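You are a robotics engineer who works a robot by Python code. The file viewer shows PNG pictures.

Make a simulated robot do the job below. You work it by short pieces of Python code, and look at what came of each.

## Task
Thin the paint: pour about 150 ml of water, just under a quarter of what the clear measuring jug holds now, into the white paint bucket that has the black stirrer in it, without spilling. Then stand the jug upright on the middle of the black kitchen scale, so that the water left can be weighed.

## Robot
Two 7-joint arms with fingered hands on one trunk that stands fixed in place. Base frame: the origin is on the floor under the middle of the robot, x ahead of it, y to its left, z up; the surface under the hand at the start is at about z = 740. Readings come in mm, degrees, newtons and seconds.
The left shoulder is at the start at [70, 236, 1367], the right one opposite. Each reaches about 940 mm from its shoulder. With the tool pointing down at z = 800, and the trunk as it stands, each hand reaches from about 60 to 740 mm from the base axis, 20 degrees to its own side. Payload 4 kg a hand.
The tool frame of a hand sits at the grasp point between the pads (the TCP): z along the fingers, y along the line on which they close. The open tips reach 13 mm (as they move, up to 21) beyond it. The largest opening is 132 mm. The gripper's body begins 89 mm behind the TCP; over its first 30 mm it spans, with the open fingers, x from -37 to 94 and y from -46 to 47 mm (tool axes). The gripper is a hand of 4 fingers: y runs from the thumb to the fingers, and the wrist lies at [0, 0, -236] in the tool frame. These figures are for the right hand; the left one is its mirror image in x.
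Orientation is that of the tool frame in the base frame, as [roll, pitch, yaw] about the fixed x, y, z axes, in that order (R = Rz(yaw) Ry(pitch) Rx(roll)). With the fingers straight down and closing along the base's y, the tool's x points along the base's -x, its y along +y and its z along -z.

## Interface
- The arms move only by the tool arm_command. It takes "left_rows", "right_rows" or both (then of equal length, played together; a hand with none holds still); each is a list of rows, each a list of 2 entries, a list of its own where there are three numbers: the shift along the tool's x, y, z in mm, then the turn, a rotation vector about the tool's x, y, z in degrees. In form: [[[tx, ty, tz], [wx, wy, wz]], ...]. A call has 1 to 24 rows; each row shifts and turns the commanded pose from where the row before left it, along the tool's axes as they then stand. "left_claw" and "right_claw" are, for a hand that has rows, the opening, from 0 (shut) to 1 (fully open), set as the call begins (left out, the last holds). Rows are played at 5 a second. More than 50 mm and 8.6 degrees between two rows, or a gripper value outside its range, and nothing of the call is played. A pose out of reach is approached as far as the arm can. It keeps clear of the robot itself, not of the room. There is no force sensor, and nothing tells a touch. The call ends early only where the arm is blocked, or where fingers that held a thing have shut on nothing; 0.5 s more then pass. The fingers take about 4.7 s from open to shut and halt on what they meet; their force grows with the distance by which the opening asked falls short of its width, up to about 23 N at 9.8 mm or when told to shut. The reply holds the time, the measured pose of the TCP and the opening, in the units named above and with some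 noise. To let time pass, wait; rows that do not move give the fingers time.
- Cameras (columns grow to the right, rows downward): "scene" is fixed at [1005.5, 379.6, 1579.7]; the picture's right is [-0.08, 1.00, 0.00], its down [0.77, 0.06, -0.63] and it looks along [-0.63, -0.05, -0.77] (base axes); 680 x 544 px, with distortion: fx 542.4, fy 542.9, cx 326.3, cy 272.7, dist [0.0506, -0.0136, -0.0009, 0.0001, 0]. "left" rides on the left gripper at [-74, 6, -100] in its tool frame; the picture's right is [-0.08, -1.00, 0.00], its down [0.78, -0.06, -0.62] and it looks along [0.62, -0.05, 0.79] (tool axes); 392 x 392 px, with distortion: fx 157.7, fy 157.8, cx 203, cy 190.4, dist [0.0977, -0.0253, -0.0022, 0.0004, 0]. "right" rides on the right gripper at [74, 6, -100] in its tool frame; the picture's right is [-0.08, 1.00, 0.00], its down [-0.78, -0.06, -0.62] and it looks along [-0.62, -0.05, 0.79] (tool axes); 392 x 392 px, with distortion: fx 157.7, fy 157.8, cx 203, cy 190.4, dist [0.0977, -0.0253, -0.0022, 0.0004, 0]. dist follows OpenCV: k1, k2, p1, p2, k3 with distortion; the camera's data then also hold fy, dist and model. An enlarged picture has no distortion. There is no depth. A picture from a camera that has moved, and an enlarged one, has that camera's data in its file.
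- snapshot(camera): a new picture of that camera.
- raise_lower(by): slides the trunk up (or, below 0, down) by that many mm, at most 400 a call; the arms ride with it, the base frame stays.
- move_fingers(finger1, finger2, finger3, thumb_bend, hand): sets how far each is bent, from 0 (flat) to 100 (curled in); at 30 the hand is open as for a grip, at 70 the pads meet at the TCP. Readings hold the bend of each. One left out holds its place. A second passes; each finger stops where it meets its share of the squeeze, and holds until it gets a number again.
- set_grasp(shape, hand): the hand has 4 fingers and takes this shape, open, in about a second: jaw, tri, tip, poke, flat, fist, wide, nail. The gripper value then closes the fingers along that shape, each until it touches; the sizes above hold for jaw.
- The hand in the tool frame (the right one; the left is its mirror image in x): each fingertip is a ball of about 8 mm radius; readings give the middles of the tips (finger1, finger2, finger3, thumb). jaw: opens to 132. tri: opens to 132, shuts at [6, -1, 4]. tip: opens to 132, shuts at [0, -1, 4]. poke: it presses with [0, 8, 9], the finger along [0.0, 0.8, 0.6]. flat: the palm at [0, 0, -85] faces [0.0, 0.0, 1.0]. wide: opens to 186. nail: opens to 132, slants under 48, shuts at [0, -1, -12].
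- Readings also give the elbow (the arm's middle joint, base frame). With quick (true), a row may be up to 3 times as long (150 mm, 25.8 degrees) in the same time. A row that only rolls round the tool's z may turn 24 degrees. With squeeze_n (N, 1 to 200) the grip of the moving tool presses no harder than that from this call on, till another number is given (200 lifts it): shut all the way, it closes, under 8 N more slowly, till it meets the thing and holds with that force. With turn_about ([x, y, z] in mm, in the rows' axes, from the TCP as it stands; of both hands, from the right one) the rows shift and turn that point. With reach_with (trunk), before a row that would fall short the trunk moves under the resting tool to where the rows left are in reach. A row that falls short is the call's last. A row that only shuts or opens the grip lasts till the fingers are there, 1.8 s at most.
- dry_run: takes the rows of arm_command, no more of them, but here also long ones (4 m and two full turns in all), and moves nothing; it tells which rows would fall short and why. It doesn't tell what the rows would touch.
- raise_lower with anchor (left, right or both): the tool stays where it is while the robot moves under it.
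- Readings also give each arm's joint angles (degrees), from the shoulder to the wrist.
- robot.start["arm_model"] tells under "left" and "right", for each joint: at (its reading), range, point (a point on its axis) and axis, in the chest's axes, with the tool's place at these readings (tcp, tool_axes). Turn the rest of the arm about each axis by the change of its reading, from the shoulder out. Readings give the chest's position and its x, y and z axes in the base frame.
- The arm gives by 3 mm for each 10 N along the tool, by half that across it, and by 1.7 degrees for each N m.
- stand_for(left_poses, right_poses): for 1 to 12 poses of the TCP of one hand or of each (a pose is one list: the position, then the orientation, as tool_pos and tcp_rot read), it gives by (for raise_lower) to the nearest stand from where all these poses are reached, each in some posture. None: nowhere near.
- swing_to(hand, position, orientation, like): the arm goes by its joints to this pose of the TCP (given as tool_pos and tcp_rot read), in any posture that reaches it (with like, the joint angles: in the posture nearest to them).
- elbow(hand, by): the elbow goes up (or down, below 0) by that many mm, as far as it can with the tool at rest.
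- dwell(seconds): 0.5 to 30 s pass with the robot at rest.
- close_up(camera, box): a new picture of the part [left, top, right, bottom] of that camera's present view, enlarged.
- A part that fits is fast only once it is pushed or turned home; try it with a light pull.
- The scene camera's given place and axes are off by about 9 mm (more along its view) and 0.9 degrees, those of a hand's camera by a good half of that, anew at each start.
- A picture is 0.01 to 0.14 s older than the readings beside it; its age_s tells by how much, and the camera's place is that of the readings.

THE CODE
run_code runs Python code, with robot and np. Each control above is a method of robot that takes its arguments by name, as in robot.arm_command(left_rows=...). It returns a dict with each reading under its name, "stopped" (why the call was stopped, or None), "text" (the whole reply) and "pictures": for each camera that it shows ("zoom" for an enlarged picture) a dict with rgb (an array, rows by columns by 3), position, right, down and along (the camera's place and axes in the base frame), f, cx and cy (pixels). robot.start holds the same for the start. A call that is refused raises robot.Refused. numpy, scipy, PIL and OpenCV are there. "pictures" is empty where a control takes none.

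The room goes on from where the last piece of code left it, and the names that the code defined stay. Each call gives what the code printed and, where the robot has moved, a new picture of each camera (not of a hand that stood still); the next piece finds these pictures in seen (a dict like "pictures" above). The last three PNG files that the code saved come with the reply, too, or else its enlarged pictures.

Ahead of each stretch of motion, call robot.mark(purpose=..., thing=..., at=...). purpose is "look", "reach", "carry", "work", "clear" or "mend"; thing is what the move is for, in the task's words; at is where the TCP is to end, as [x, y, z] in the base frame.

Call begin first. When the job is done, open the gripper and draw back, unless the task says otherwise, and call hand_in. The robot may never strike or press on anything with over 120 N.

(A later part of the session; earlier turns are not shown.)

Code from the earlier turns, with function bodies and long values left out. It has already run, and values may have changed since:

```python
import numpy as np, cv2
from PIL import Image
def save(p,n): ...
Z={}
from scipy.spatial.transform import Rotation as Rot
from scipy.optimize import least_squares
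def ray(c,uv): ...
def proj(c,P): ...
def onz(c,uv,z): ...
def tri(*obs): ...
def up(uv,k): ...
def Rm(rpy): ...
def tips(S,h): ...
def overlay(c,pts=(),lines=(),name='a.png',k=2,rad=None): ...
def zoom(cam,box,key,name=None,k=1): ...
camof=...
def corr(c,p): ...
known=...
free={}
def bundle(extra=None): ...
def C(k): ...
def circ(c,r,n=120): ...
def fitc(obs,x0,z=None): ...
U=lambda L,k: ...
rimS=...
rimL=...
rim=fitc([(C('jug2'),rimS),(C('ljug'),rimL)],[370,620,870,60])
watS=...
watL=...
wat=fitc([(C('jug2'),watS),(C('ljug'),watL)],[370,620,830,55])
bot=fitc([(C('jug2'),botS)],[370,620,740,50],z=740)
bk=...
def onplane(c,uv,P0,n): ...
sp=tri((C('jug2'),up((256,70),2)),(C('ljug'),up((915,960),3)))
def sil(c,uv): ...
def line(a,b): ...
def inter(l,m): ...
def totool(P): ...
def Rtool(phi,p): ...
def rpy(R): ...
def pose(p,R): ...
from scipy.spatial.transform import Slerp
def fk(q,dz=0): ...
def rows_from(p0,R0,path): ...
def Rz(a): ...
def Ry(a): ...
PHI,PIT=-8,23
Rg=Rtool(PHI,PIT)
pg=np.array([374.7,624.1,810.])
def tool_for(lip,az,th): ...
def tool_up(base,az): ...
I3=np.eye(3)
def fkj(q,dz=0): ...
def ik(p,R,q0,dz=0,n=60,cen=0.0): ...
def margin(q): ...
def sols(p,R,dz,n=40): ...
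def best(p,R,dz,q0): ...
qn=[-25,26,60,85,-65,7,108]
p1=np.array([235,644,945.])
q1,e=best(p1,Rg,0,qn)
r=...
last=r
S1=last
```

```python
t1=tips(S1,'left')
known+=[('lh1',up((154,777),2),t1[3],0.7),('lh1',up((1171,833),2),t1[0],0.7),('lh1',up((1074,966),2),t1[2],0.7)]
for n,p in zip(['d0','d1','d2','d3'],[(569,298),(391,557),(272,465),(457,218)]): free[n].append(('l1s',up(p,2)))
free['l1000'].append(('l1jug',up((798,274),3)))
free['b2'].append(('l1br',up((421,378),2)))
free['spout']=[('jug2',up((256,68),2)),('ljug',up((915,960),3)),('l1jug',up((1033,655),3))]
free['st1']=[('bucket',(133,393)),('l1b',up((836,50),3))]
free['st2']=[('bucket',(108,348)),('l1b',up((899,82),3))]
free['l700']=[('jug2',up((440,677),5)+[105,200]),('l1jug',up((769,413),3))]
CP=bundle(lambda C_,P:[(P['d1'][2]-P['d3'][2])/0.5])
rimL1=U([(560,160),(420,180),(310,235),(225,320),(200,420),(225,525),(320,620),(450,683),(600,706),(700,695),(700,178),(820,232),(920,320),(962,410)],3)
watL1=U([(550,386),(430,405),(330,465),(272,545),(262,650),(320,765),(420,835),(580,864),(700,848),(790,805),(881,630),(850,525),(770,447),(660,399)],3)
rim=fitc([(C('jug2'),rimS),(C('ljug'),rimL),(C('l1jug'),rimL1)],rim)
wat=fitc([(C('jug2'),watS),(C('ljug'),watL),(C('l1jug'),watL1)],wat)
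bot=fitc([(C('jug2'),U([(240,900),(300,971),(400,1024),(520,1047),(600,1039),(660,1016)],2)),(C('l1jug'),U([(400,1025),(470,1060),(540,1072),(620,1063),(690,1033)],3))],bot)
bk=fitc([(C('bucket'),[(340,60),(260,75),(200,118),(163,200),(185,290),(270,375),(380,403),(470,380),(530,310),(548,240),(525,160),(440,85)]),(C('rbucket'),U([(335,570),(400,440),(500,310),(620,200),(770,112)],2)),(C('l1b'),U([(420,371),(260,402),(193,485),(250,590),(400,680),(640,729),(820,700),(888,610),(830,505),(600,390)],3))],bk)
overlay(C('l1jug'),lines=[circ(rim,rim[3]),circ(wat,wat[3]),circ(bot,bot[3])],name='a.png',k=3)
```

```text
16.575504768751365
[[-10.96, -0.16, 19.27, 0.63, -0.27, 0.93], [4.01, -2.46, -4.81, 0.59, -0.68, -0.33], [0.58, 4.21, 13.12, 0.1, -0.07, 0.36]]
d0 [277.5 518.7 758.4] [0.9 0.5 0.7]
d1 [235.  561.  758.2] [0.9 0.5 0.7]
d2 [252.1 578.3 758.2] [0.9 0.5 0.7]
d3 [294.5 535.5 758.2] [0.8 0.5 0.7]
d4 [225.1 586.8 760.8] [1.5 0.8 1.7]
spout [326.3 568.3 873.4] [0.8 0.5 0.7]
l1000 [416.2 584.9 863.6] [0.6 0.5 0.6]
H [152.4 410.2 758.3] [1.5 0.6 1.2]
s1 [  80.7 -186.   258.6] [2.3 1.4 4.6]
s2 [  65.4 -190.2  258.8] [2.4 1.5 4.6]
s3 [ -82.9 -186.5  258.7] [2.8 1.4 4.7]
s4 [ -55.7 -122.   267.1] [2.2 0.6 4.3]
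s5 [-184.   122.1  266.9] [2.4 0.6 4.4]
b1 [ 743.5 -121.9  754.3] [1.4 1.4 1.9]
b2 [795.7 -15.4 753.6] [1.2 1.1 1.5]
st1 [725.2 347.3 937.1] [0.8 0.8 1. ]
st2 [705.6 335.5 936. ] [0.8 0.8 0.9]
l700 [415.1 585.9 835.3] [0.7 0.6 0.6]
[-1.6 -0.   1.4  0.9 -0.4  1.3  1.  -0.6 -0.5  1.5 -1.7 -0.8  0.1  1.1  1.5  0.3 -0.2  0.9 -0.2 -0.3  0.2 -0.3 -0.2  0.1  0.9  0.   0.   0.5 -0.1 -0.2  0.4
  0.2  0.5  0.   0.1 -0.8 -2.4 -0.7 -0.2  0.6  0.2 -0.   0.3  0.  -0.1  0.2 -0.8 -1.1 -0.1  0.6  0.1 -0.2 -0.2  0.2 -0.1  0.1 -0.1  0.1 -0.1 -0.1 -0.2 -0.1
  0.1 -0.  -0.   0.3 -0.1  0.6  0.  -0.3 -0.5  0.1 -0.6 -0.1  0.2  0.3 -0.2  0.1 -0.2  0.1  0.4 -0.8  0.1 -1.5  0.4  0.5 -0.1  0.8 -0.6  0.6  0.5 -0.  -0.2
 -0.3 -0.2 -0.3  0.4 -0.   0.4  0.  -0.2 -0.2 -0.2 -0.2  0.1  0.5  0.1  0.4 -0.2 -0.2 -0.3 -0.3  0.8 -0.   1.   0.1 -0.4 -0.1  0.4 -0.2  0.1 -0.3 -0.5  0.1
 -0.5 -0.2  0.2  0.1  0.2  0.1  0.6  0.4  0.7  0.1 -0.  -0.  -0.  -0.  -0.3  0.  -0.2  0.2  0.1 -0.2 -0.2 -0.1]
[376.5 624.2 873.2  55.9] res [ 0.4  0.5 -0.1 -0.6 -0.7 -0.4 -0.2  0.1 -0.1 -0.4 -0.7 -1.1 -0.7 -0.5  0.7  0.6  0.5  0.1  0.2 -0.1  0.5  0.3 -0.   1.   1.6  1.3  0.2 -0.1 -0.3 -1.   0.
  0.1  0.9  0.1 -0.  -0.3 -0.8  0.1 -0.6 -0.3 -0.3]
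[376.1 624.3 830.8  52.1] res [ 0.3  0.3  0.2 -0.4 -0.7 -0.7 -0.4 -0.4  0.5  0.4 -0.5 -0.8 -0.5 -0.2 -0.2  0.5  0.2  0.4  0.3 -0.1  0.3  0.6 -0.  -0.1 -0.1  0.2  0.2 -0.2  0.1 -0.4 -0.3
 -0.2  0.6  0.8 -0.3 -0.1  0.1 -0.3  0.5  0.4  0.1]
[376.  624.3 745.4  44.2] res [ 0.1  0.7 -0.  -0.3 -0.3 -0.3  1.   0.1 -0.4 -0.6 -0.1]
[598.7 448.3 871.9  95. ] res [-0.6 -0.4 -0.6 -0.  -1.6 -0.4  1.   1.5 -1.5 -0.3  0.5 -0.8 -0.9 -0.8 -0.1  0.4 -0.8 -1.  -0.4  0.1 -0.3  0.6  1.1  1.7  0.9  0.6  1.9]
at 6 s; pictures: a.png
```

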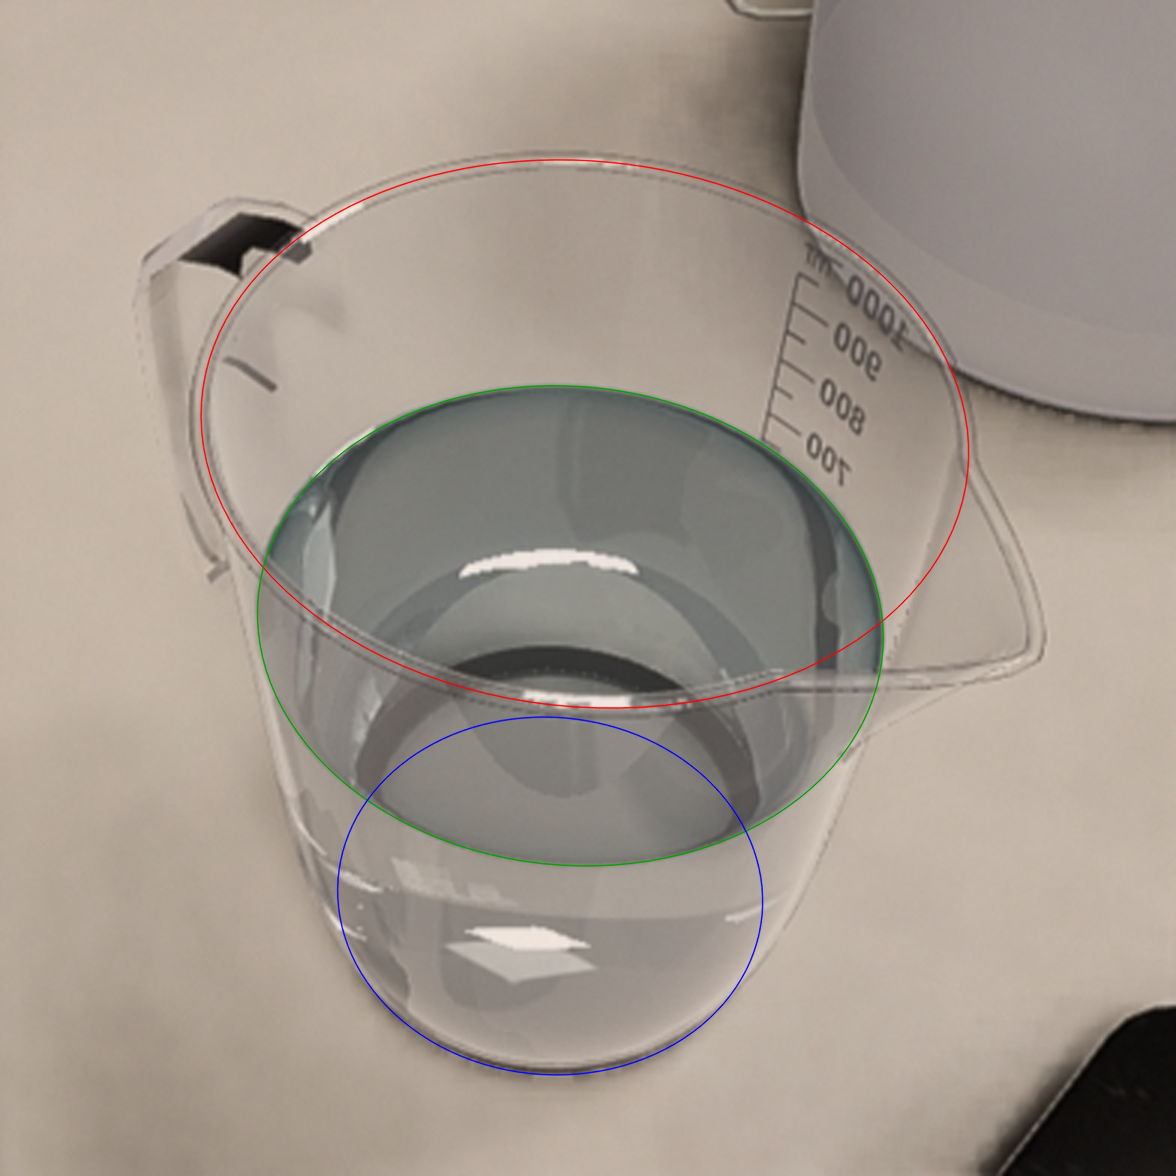

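```python
Z['L1']=seen['left'];camof['L1']=1
# table height from the near edge
def edgefit():
    obs=[(C('base'),U([(60,1087),(540,776),(1358,250)],2)),(C('lbase'),U([(2,762),(510,385),(1017,3)],3)),(C('R0'),U([(636,2),(480,285),(340,525)],3))]
    def f(x):
        return [onz(c,uv,x[0])[:2]@[np.cos(x[1]),np.sin(x[1])]-x[2] for c,L_ in obs for uv in L_]
    o=least_squares(f,[740,0.78,380]);print(o.x,o.fun)
edgefit()
JC=np.array([376.2,624.3,740.]);AZ=np.degrees(np.arctan2(568.3-624.2,326.3-376.5));print(AZ)
PHI=-7;Rg=Rtool(PHI,PIT);pg=np.array([376.2,624.3,810.])+Rg[:,1]*0.7
Rj0=Rz(AZ);R_jt=Rj0.T@Rg;p_jt=Rj0.T@(pg-JC);LIP=np.array([75,0,133.3])
def bez(P,t):
    P=[np.array(p,float) for p in P]
    while len(P)>1: P=[a+(b-a)*t for a,b in zip(P,P[1:])]
    return P[0]
def ease(t): return t*t*(3-2*t)
def curve(P,R0,R1,n,rot=(0,1)):
    tt=np.linspace(0,1,200);Q=np.array([bez(P,t) for t in tt]);s=np.r_[0,np.cumsum(np.linalg.norm(np.diff(Q,axis=0),axis=1))];s/=s[-1]
    sl=Slerp([0,1],Rot.from_matrix([R0,R1]));out=[]
    for i in range(1,n+1):
        u=ease(i/n);out.append((bez(P,np.interp(u,s,tt)),sl(np.clip((u-rot[0])/(rot[1]-rot[0]),0,1)).as_matrix()))
    return out
cmd=(p1.copy(),Rtool(-8,23))
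path=curve([p1,[245,641,865],pg-110*Rg[:,2],pg],cmd[1],Rg,14,(0,.5))
for p,R in path: print(p,Rg.T@(p-pg))
r=robot.dry_run(left_rows=rows_from(*cmd,path));print(r['text'])
ps,Rs=tool_up([206,487,758.3],-128)
keys=path[3::5]+[(pg+[0,0,120],Rg),tool_for([610,520,1000],-110,0),tool_for([616,495,945],-110,28),tool_for([616,495,935],-110,52),tool_for([610,520,1000],-110,0),(ps+[0,0,60],Rs),(ps,Rs),(ps-100*Rs[:,2],Rs)]
r=robot.dry_run(left_rows=rows_from(*cmd,keys));print(r['text'])
```

```text
[737.7   0.8 372.6] [ 0.4  0.1  0.5  0.1 -1.  -0.7  1.  -0.1 -0.2]
-131.92486056409473
[235.4 643.9 942. ] [ -65.9    1.6 -182.4]
[236.7 643.5 933.5] [ -58.6    1.4 -177.9]
[239.2 643.  920.5] [ -47.7    1.1 -170.4]
[243.9 642.1 904.4] [ -34.7    0.8 -159.7]
[252.1 640.7 886.6] [ -21.6    0.5 -145.1]
[265.2 638.9 869.7] [ -11.2    0.2 -126.4]
[282.3 636.6 855.5] [  -4.9    0.1 -105. ]
[301.4 634.2 844. ] [ -1.8   0.  -82.8]
[320.5 631.9 834.5] [ -0.6   0.  -61.4]
[338.2 629.7 826.4] [ -0.1  -0.  -41.7]
[353.6 627.8 819.7] [ -0.   -0.  -24.9]
[365.6 626.3 814.6] [  0.   -0.  -11.7]
[373.5 625.3 811.2] [ 0.  -0.  -3.1]
[376.3 625.  810. ] [0. 0. 0.]
every row is in reach
left fingertips at the last pose, as now bent (base frame): [[399.0, 697.0, 829.0], [390.0, 698.0, 808.0], [381.0, 699.0, 787.0], [371.0, 549.0, 808.0]]
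every row is in reach
left fingertips at the last pose, as now bent (base frame): [[132.0, 566.0, 887.0], [123.0, 566.0, 866.0], [114.0, 567.0, 844.0], [114.0, 416.0, 866.0]]
at 6 s; pictures: scene
```

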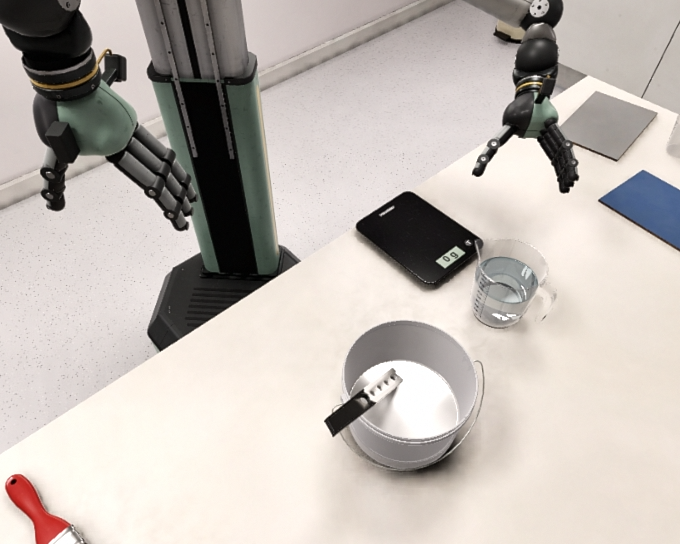

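```python
def brief(r):
    print('stopped',r['stopped'],'t',r['time_s'])
    for k in ['left_tool_pos','left_tcp_rot','left_finger_gap','left_bend','left_fingertips','left_joint angles','left_elbow','chest position']: print(' ',k,r[k])
def go(path,**kw):
    global cmd,last
    last=robot.arm_command(left_rows=rows_from(*cmd,path),**kw);cmd=(path[-1][0].copy(),path[-1][1].copy());brief(last)
    print('  cmd',cmd[0],rpy(cmd[1]));return last
robot.mark(purpose='reach',thing='clear measuring jug',at=[float(v) for v in pg])
r=go(path)
zoom('scene',[440,190,590,340],'g0','a.png',2);camof['g0']=0
Z['L2']=r['pictures']['left'];camof['L2']=1;S2=r
overlay(C('L2'),lines=[circ(rim,rim[3]),circ(wat,wat[3]),circ(bot,bot[3])],name='b.png',k=3)
```

```text
stopped None t 9.1
  left_tool_pos [376.8, 624.1, 809.7]
  left_tcp_rot [-179.6, 67.1, 173.1]
  left_finger_gap 131.6
  left_bend [30.0, 30.0, 30.0, 30.0]
  left_fingertips [[-23.0, 74.1, 5.4], [0.2, 73.6, 4.8], [22.9, 73.8, 4.8], [-0.1, -75.6, 4.2]]
  left_joint angles [-23.5, 33.0, 38.9, 57.4, -51.0, 26.5, 95.1]
  left_elbow [-20.4, 440.9, 1100.7]
  chest position [3.4, 3.1, 1365.8]
  cmd [376.3 625.  810. ] [-180.   67.  173.]
Traceback (most recent call last):
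  File "code22", line 12, in <module>
    Z['L2']=r['pictures']['left'];camof['L2']=1;S2=r
            ~~~~~~~~~~~~~^^^^^^^^
KeyError: 'left'
at 9 s; pictures: scene, left, a.png
```

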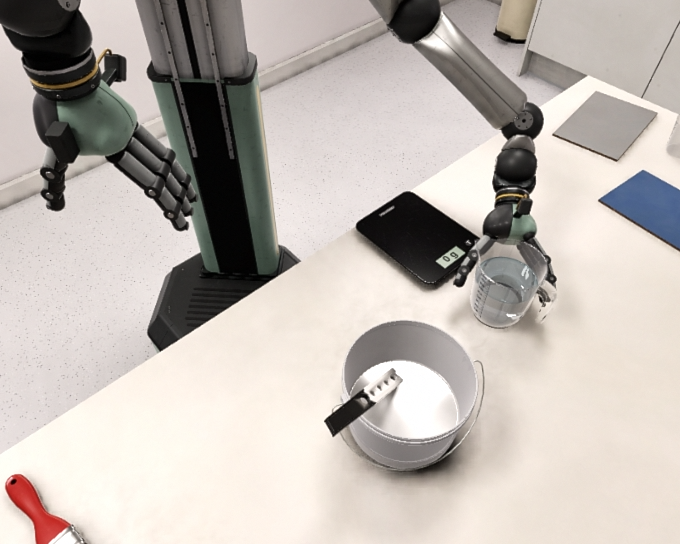

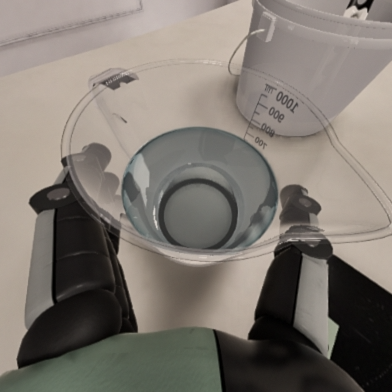

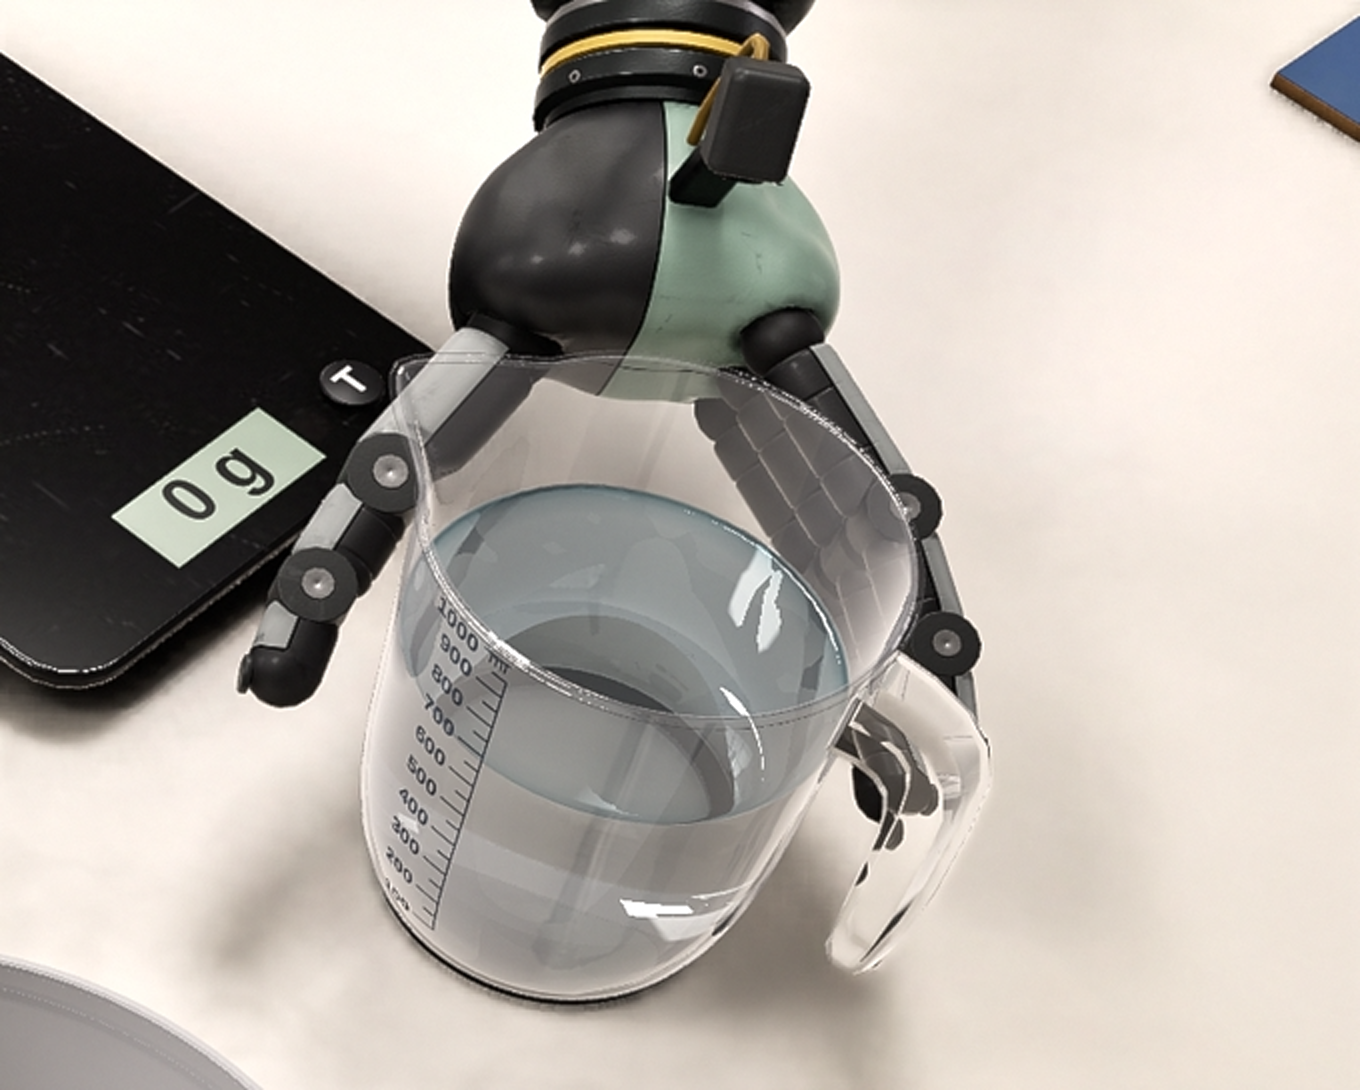

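```python
Z['L2']=seen['left'];camof['L2']=1;S2=last
overlay(C('L2'),lines=[circ(rim,rim[3]),circ(wat,wat[3]),circ(bot,bot[3])],name='b.png',k=3)
zoom('left',[110,75,310,275],'l2w');camof['l2w']=1
zoom('left',[230,75,310,155],'l2t');camof['l2t']=1
r=go([cmd],left_claw=0.0)
zoom('scene',[440,190,590,340],'g1','a.png',2);camof['g1']=0
Z['L3']=robot.snapshot(camera='left')['pictures']['left'];camof['L3']=1;S3=last
overlay(C('L3'),lines=[circ(rim,rim[3]),circ(wat,wat[3]),circ(bot,bot[3])],name='c.png',k=3)
```

```text
stopped None t 11.3
  left_tool_pos [376.7, 624.3, 809.6]
  left_tcp_rot [-179.6, 67.0, 173.1]
  left_finger_gap 99.6
  left_bend [40.0, 40.0, 41.0, 40.0]
  left_fingertips [[-22.5, 58.2, 6.0], [0.5, 58.5, 5.3], [23.0, 56.9, 5.1], [0.3, -57.5, 4.1]]
  left_joint angles [-23.6, 33.0, 38.9, 57.4, -51.0, 26.5, 95.1]
  left_elbow [-20.4, 440.9, 1100.7]
  chest position [3.4, 3.3, 1365.8]
  cmd [376.3 625.  810. ] [-180.   67.  173.]
at 11 s; pictures: scene, left, b.png, a.png, c.png
```

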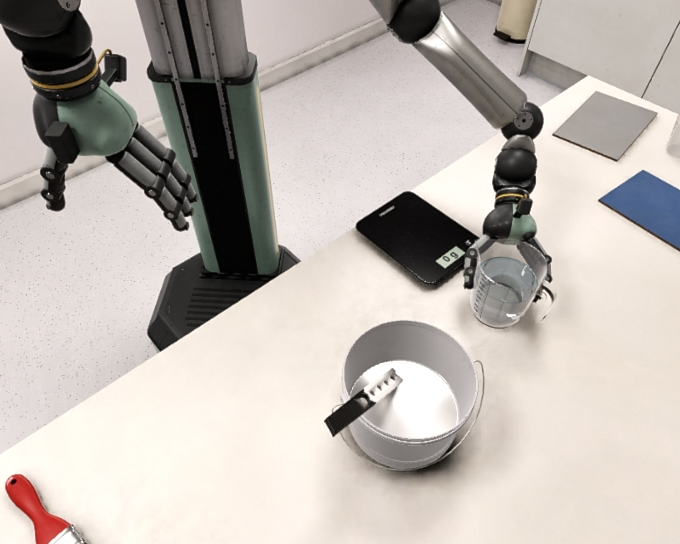

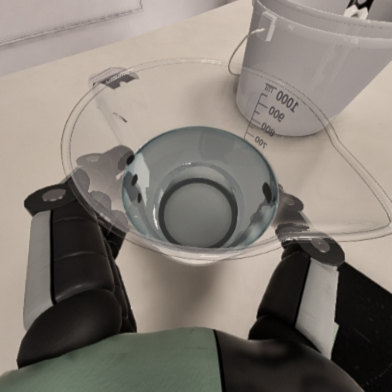

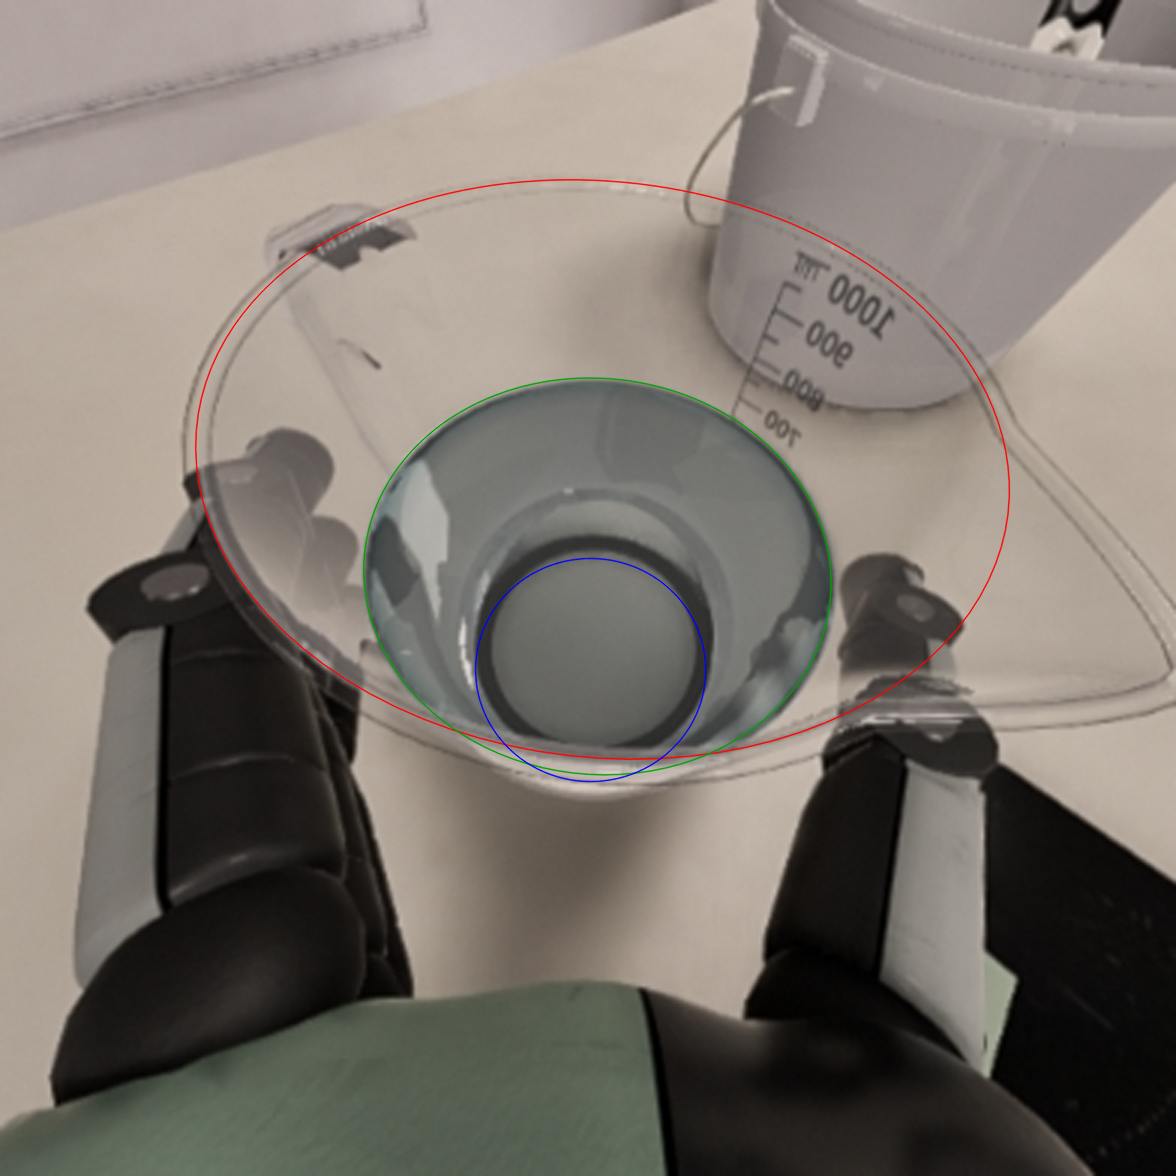

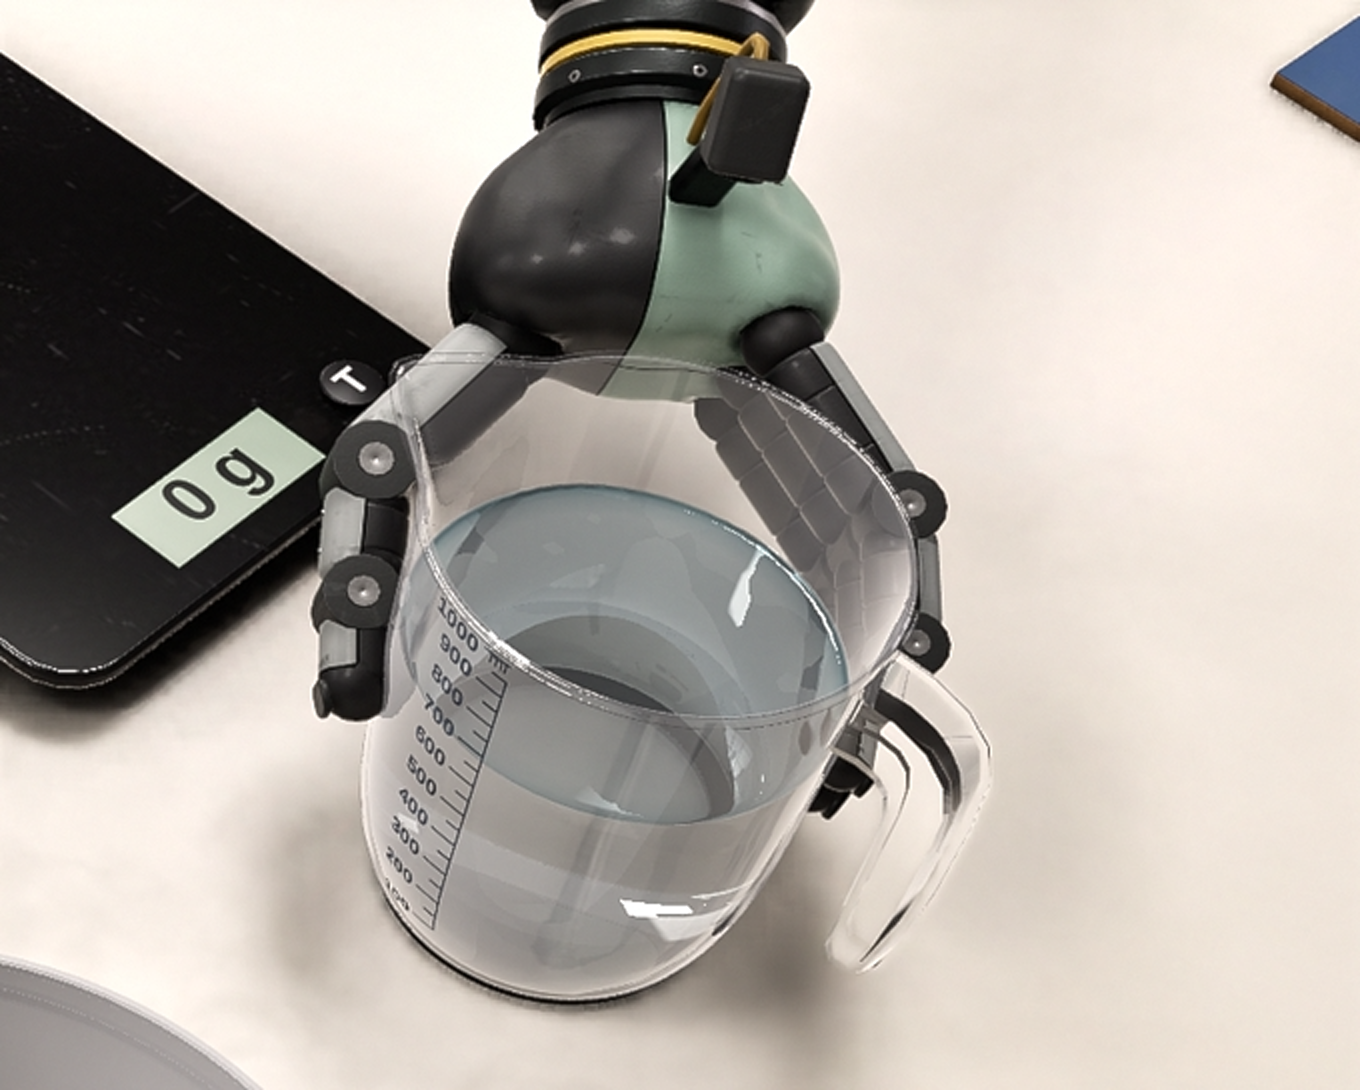

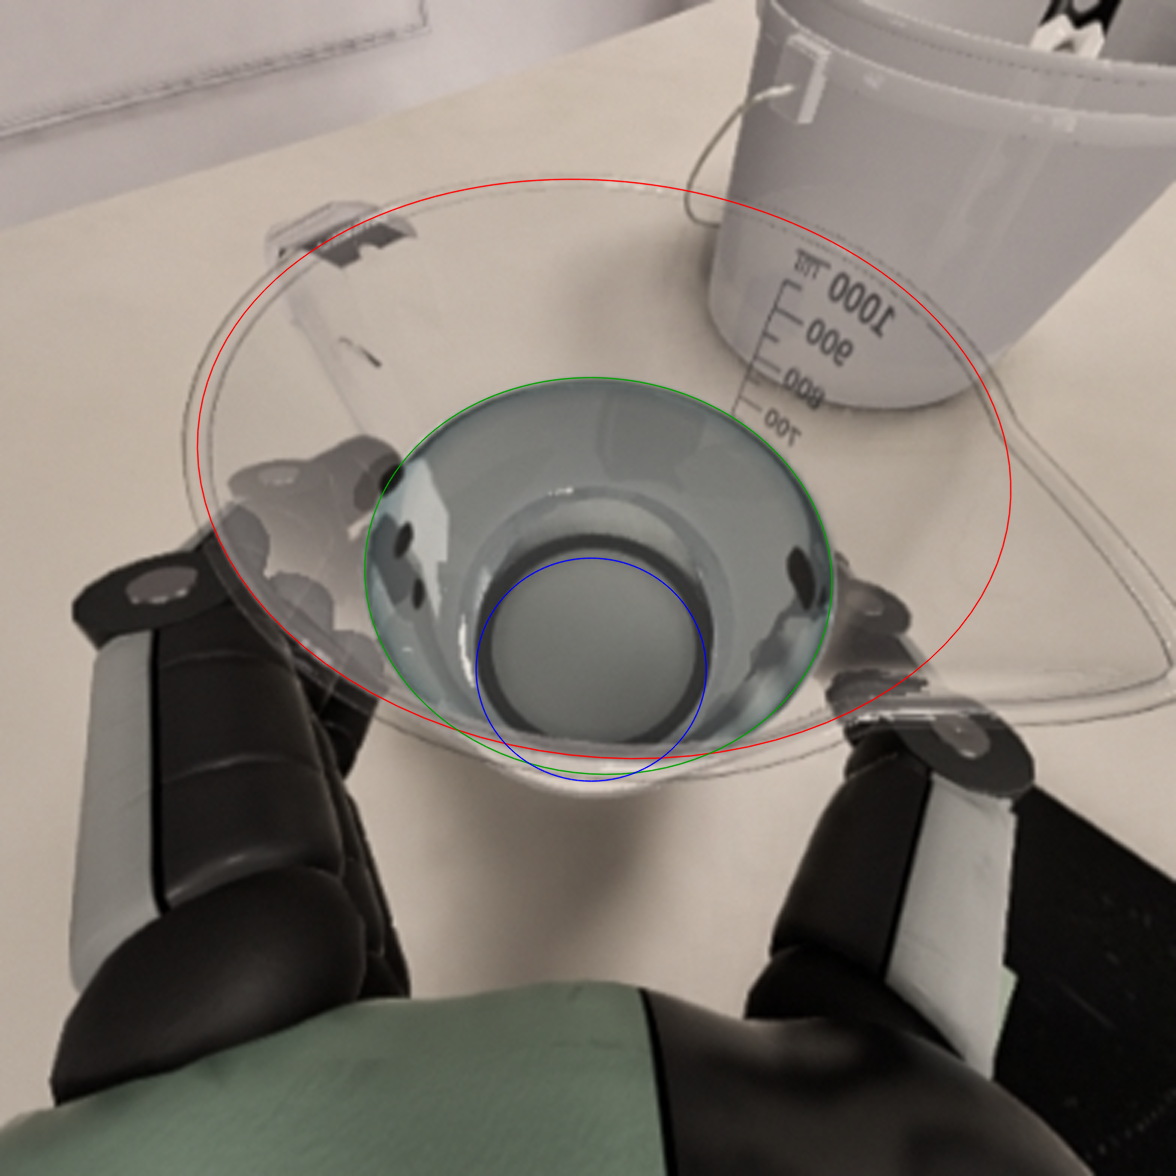

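```python
robot.mark(purpose='carry',thing='clear measuring jug',at=[float(v) for v in tool_for([615,494,950],-110,25)[0]])
r=go(curve([pg,pg+[0,0,25],pg+[4,1,45]],Rg,Rg,6))
Z['L4']=robot.snapshot(camera='left')['pictures']['left'];camof['L4']=1;S4=last
overlay(C('L4'),name='c.png',k=3)
zoom('scene',[440,180,590,330],'g2','a.png',2);camof['g2']=0
```

```text
stopped None t 12.9
  left_tool_pos [380.0, 625.5, 855.1]
  left_tcp_rot [-179.3, 67.0, 173.5]
  left_finger_gap 99.2
  left_bend [40.0, 40.0, 41.0, 40.0]
  left_fingertips [[-22.5, 58.2, 6.0], [0.5, 58.5, 5.3], [23.0, 56.9, 5.1], [0.3, -57.5, 4.1]]
  left_joint angles [-27.5, 31.1, 45.2, 68.7, -52.8, 20.8, 100.9]
  left_elbow [-42.8, 436.5, 1103.6]
  chest position [3.4, 4.5, 1366.3]
  cmd [380.3 626.  855. ] [-180.   67.  173.]
at 13 s; pictures: scene, left, c.png, a.png
```

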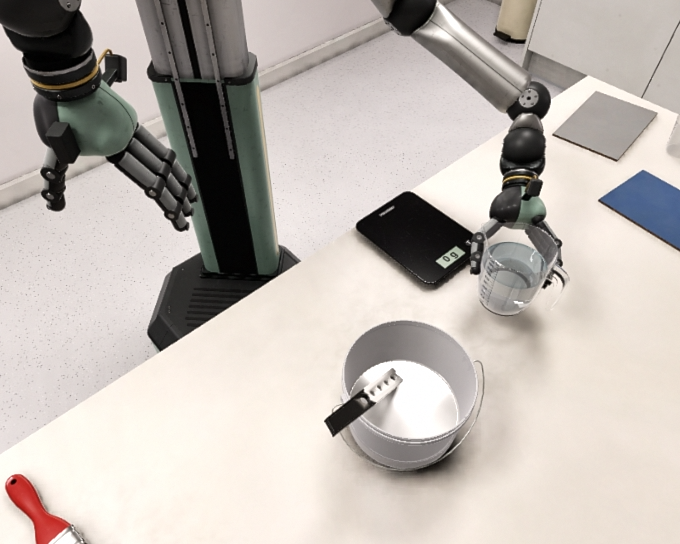

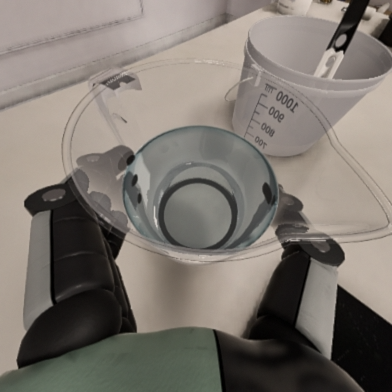

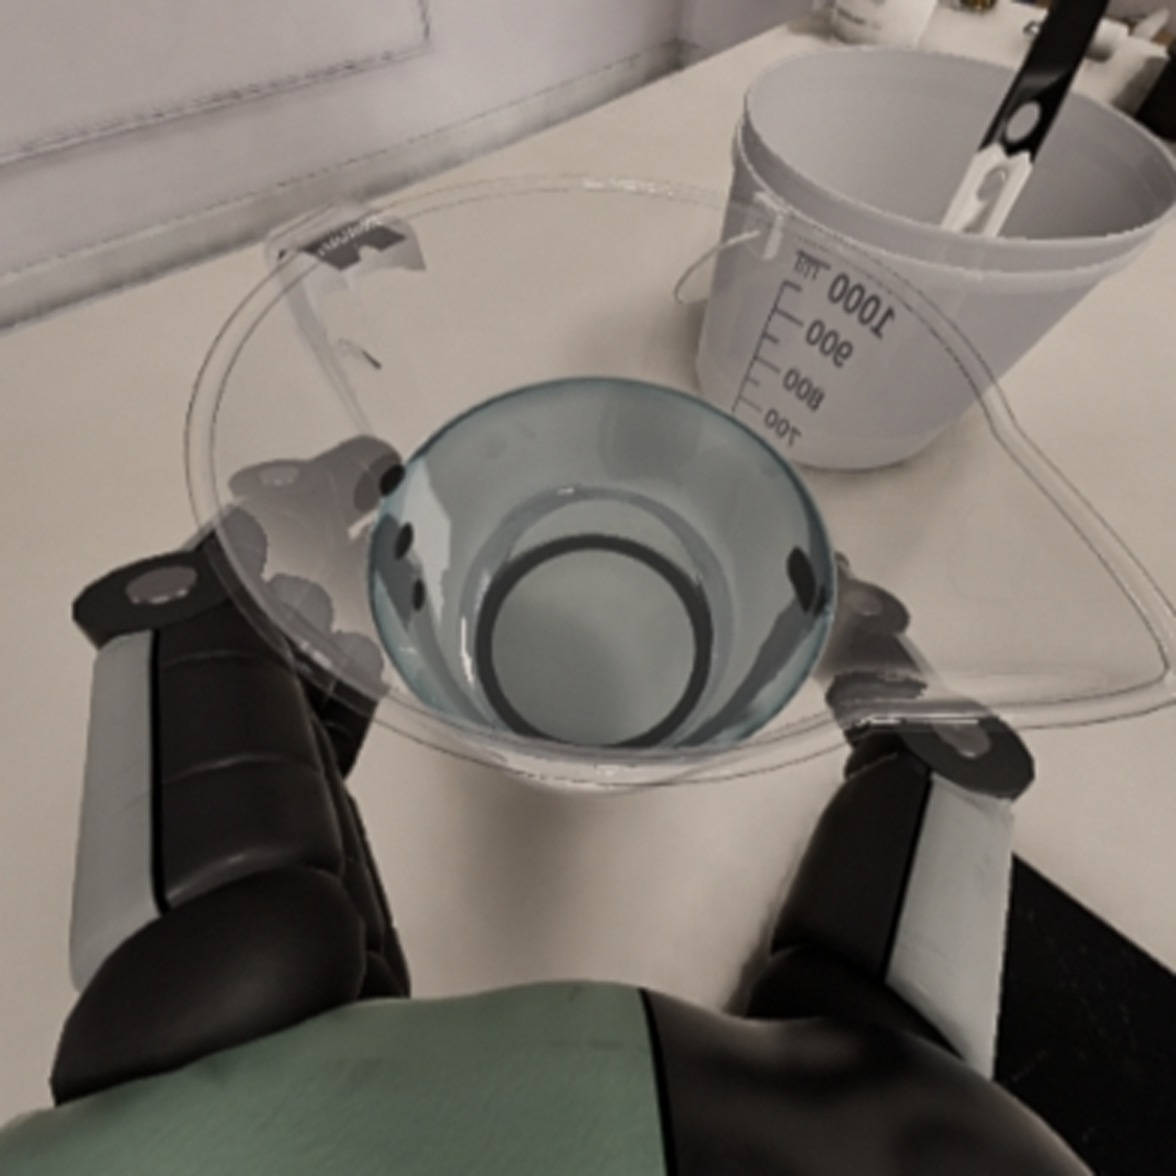

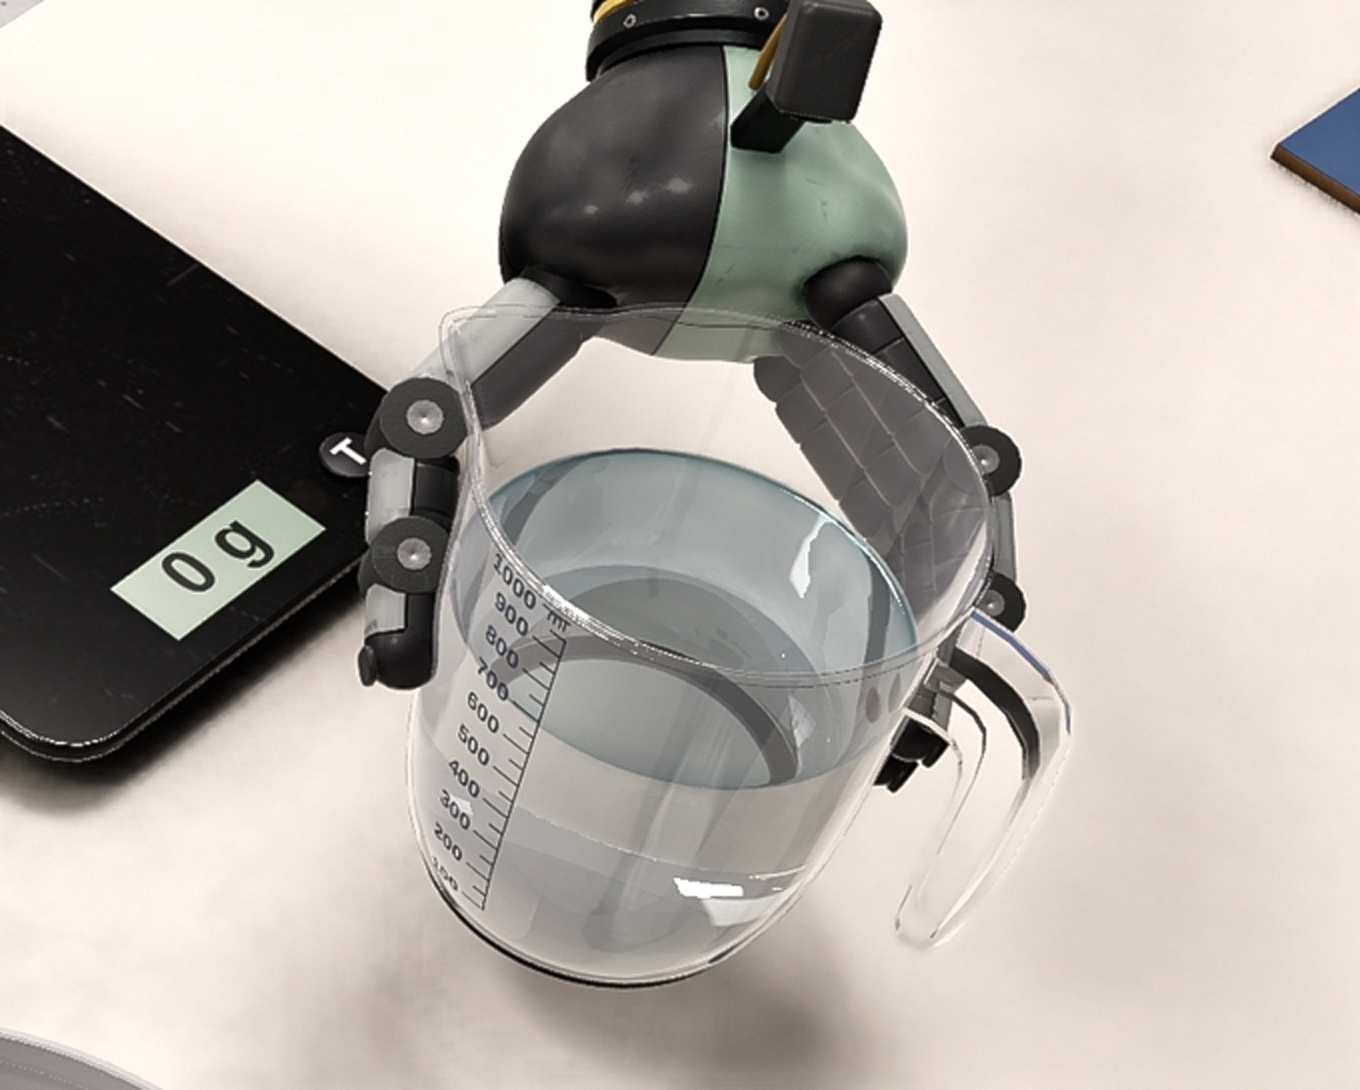

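```python
# jug interior model (jug frame, z from the table)
hz=np.array([7,10,15,22,34,55,75,91,110,134.]);hr=np.array([40,45,47.5,49,50,51,51.7,52.3,53.2,54.3])
def rin(z): return np.interp(z,hz,hr)
zz=np.arange(7.125,134,.25)
def vol(h0,sl):  # plane z=h0+sl*x
    r=rin(zz);x0=np.clip((zz-h0)/max(sl,1e-3)/r,-1,1)
    return (r*r*(np.arccos(x0)-x0*np.sqrt(1-x0*x0))).sum()*.25/1000
print([(h,round(vol(h,0.01))) for h in (21,34.4,47.4,59.7,71.8,83.7,90.8,95.3,123.6)])
for th in range(24,54,2):
    t=np.tan(np.radians(th));print(th,round(vol(134-73.5*t,t)),round(vol(134-54.3*t,t)))
# spheres of hand (tool frame) and points of jug (jug frame)
HS=[]
def seg(a,b,ra,rb,n=5):
    for t in np.linspace(0,1,n): HS.append(np.r_[np.array(a)*(1-t)+np.array(b)*t,ra+(rb-ra)*t])
for x,s in [(0,-1),(-23,1),(0,1),(23,1)]:
    seg((x,s*28,-90),(x,s*61,-49),14,14);seg((x,s*61,-49),(x,s*63,-16),14,12);seg((x,s*63,-16),(x,s*58,5),12,10)
for x in (-20,20):
    for y in (-26,26): seg((x,y,-105),(x,y,-135),21,21,3)
seg((0,0,-140),(0,0,-236),42,45,6);HS=np.array(HS)
JP=np.array([[(rin(z)+2.5)*np.cos(a),(rin(z)+2.5)*np.sin(a),z] for z in np.r_[0,np.arange(8,134,5)] for a in np.radians(np.arange(0,360,8))]+[[55+20*t,0,100+33*t] for t in np.linspace(0,1,6)]+[[-88,0,z] for z in range(40,130,10)])
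BK=np.array([598.7,448.3]);ST=np.array([np.array([545,441,775.])*(1-t)+np.array([715,341,937])*t for t in np.linspace(0,1,30)])
def clear(p,R):
    Rj=R@R_jt.T;pj=p-Rj@p_jt
    P=np.r_[p+HS[:,:3]@R.T,pj+JP@Rj.T];rad=np.r_[HS[:,3],np.zeros(len(JP))]
    rr=np.linalg.norm(P[:,:2]-BK,axis=1)
    d=np.hypot(np.maximum(np.maximum(92-rr,rr-101),0),np.maximum(P[:,2]-874,0))-rad
    ds=(np.linalg.norm(P[:,None]-ST[None],axis=2).min(1)-rad-15).min()
    return round(d.min(),1),round(ds),int(d.argmin())
def streamclear(lip,p,R):
    P=p+HS[:,:3]@R.T;d=np.hypot(np.linalg.norm(P[:,:2]-lip[:2],axis=1),np.maximum(P[:,2]-lip[2],0))-HS[:,3];return round(d.min(),1)
for xy in [(614,497),(610,488)]:
  for th in (0,10,20,26,30,35,40,45,50):
    for z in range(880,1050):
        if clear(*tool_for([*xy,z],-110,th))[0]>=10: break
    print(xy,th,z,clear(*tool_for([*xy,z],-110,th)),streamclear(np.array([*xy,z]),*tool_for([*xy,z],-110,th)))
print(len(HS))
```

```text
[(21, 94), (34.4, 197), (47.4, 301), (59.7, 401), (71.8, 501), (83.7, 602), (90.8, 662), (95.3, 701), (123.6, 953)]
24 755 831
26 728 811
28 701 790
30 672 769
32 643 747
34 612 724
36 580 700
38 547 675
40 512 649
42 475 621
44 437 592
46 397 561
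48 355 528
50 314 493
52 275 457
(614, 497) 0 1018 (np.float64(10.7), 118, 82) -11.5
(614, 497) 10 1009 (np.float64(10.7), 128, 78) -6.2
(614, 497) 20 972 (np.float64(10.0), 113, 258) 1.1
(614, 497) 26 949 (np.float64(10.1), 105, 438) 5.3
(614, 497) 30 943 (np.float64(10.0), 105, 66) 8.0
(614, 497) 35 942 (np.float64(10.5), 109, 66) 11.2
(614, 497) 40 940 (np.float64(10.0), 111, 67) 14.3
(614, 497) 45 939 (np.float64(10.2), 114, 68) 17.1
(614, 497) 50 938 (np.float64(10.4), 117, 68) 19.7
(610, 488) 0 1018 (np.float64(10.7), 109, 84) -11.5
(610, 488) 10 1010 (np.float64(10.4), 122, 78) -6.2
(610, 488) 20 987 (np.float64(10.6), 115, 168) 1.1
(610, 488) 26 966 (np.float64(10.1), 107, 258) 5.3
(610, 488) 30 953 (np.float64(10.5), 103, 393) 8.0
(610, 488) 35 942 (np.float64(10.5), 101, 66) 11.2
(610, 488) 40 941 (np.float64(10.5), 104, 68) 14.3
(610, 488) 45 940 (np.float64(10.1), 107, 68) 17.1
(610, 488) 50 939 (np.float64(10.0), 110, 68) 19.7
78
at 13 s; pictures: none, as the robot has not moved
```

```python
def lip_of(p,R):
    Rj=R@R_jt.T;return p+Rj@(LIP-p_jt)
def smoother(t): t=np.clip(t,0,1);return t**3*(10-15*t+6*t*t)
LXY=[614,496];PAZ=-110
pe,Re=tool_for([*LXY,960],PAZ,25)
P0=cmd[0];ctrl=[P0,P0+[25,8,95],pe+[-90,25,35],pe]
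cv=curve(ctrl,I3,I3,24);path=[]
for i,(p,_) in enumerate(cv):
    t=(i+1)/24;az=AZ+(PAZ-AZ)*ease(np.clip((t-0.1)/0.75,0,1));th=25*ease(np.clip((t-0.52)/0.48,0,1))
    R=Rz(az)@Ry(th)@R_jt;path.append((p,R));l=lip_of(p,R)
    print(p,round(az),round(th,1),l,round(np.linalg.norm(l[:2]-BK)),clear(p,R))
print(robot.dry_run(left_rows=rows_from(*cmd,path))['text'])
```

```text
[380.7 626.1 856.5] -132 0.0 [330.5 569.6 919.8] 294 (np.float64(125.3), 184, 900)
[382.  626.5 860.9] -132 0.0 [331.8 570.  924.2] 293 (np.float64(124.7), 184, 855)
[384.5 626.9 867.6] -132 0.0 [334.4 570.3 930.9] 291 (np.float64(123.3), 184, 810)
[388.6 627.3 876.4] -131 0.0 [338.9 570.4 939.7] 287 (np.float64(120.7), 183, 719)
[394.8 627.6 886.5] -131 0.0 [345.8 570.  949.8] 281 (np.float64(116.5), 183, 629)
[403.3 627.5 897.3] -130 0.0 [355.3 569.  960.6] 272 (np.float64(110.5), 181, 539)
[414.2 627.  908. ] -128 0.0 [367.6 567.5 971.3] 260 (np.float64(102.8), 178, 449)
[427.5 625.9 918. ] -127 0.0 [382.5 565.2 981.3] 246 (np.float64(93.1), 175, 358)
[442.8 624.4 926.9] -125 0.0 [399.5 562.4 990.2] 230 (np.float64(82.4), 171, 268)
[459.6 622.3 934.5] -123 0.0 [418.3 559.1 997.8] 212 (np.float64(70.9), 166, 267)
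[477.6 619.9 940.6] -122 0.0 [ 438.2  555.4 1003.9] 193 (np.float64(59.7), 161, 221)
[496.2 617.  945.2] -120 0.0 [ 458.9  551.3 1008.5] 174 (np.float64(49.0), 157, 176)
[515.1 613.9 948.3] -118 0.1 [ 479.8  546.9 1011.4] 154 (np.float64(39.0), 153, 175)
[533.9 610.6 950.2] -116 1.2 [ 500.1  541.6 1011.9] 136 (np.float64(31.0), 150, 174)
[552.1 607.2 950.8] -115 3.1 [ 519.5  535.4 1009.9] 118 (np.float64(24.8), 147, 173)
[569.5 603.8 950.3] -113 5.6 [ 537.7  528.9 1006. ] 101 (np.float64(19.7), 146, 172)
[585.8 600.3 948.9] -112 8.5 [ 554.6  522.2 1000.3] 86 (np.float64(15.4), 144, 171)
[600.7 597.  946.8] -111 11.7 [569.8 515.8 993.5] 73 (np.float64(12.4), 139, 170)
[613.8 594.  944.3] -110 15.0 [583.1 510.1 985.9] 64 (np.float64(11.5), 132, 214)
[625.  591.2 941.5] -110 18.1 [594.  505.2 978.3] 57 (np.float64(11.3), 124, 259)
[634.  588.9 938.9] -110 20.8 [602.5 501.3 971.2] 53 (np.float64(12.0), 118, 304)
[640.6 587.2 936.6] -110 23.0 [608.8 498.4 965.4] 51 (np.float64(12.6), 113, 348)
[644.8 586.  935.1] -110 24.5 [612.7 496.6 961.4] 50 (np.float64(12.6), 110, 348)
[646.2 585.6 934.6] -110 25.0 [614. 496. 960.] 50 (np.float64(12.8), 109, 348)
every row is in reach
left fingertips at the last pose, as now bent (base frame): [[641.0, 633.0, 975.0], [635.0, 639.0, 954.0], [629.0, 645.0, 932.0], [667.0, 535.0, 914.0]]
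at 13 s; pictures: scene
```

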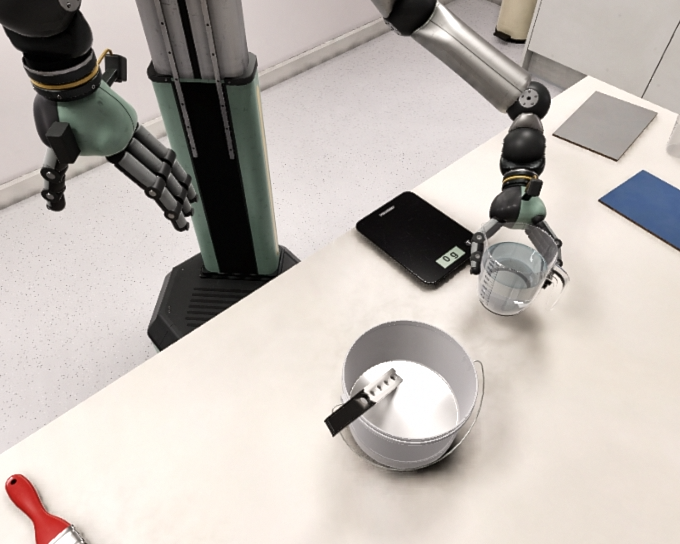

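```python
ctrl=[P0,P0+[25,8,95],pe+[-90,33,42],pe]
cv=curve(ctrl,I3,I3,24);path=[(cv[i][0],path[i][1]) for i in range(24)]
print(min(clear(*x)[0] for x in path))
robot.mark(purpose='carry',thing='clear measuring jug',at=[float(v) for v in pe])
r=go(path)
S5=last
Z['L5']=robot.snapshot(camera='left')['pictures']['left'];camof['L5']=1
overlay(C('L5'),name='c.png',k=3)
zoom('scene',[410,290,630,466],'p0','a.png',2);camof['p0']=0
```

```text
12.7
stopped None t 18.8
  left_tool_pos [647.0, 586.3, 935.8]
  left_tcp_rot [111.4, 68.2, 130.2]
  left_finger_gap 98.0
  left_bend [40.0, 40.0, 41.0, 41.0]
  left_fingertips [[-23.0, 57.0, 6.2], [0.2, 57.4, 6.2], [22.7, 55.9, 4.4], [0.3, -58.6, 4.1]]
  left_joint angles [1.6, 15.8, 24.5, 76.1, -7.0, -0.3, 82.5]
  left_elbow [109.9, 341.4, 1038.6]
  chest position [4.8, 4.2, 1367.4]
  cmd [646.2 585.6 934.6] [110.8  68.2 129.8]
at 20 s; pictures: scene, left, c.png, a.png
```

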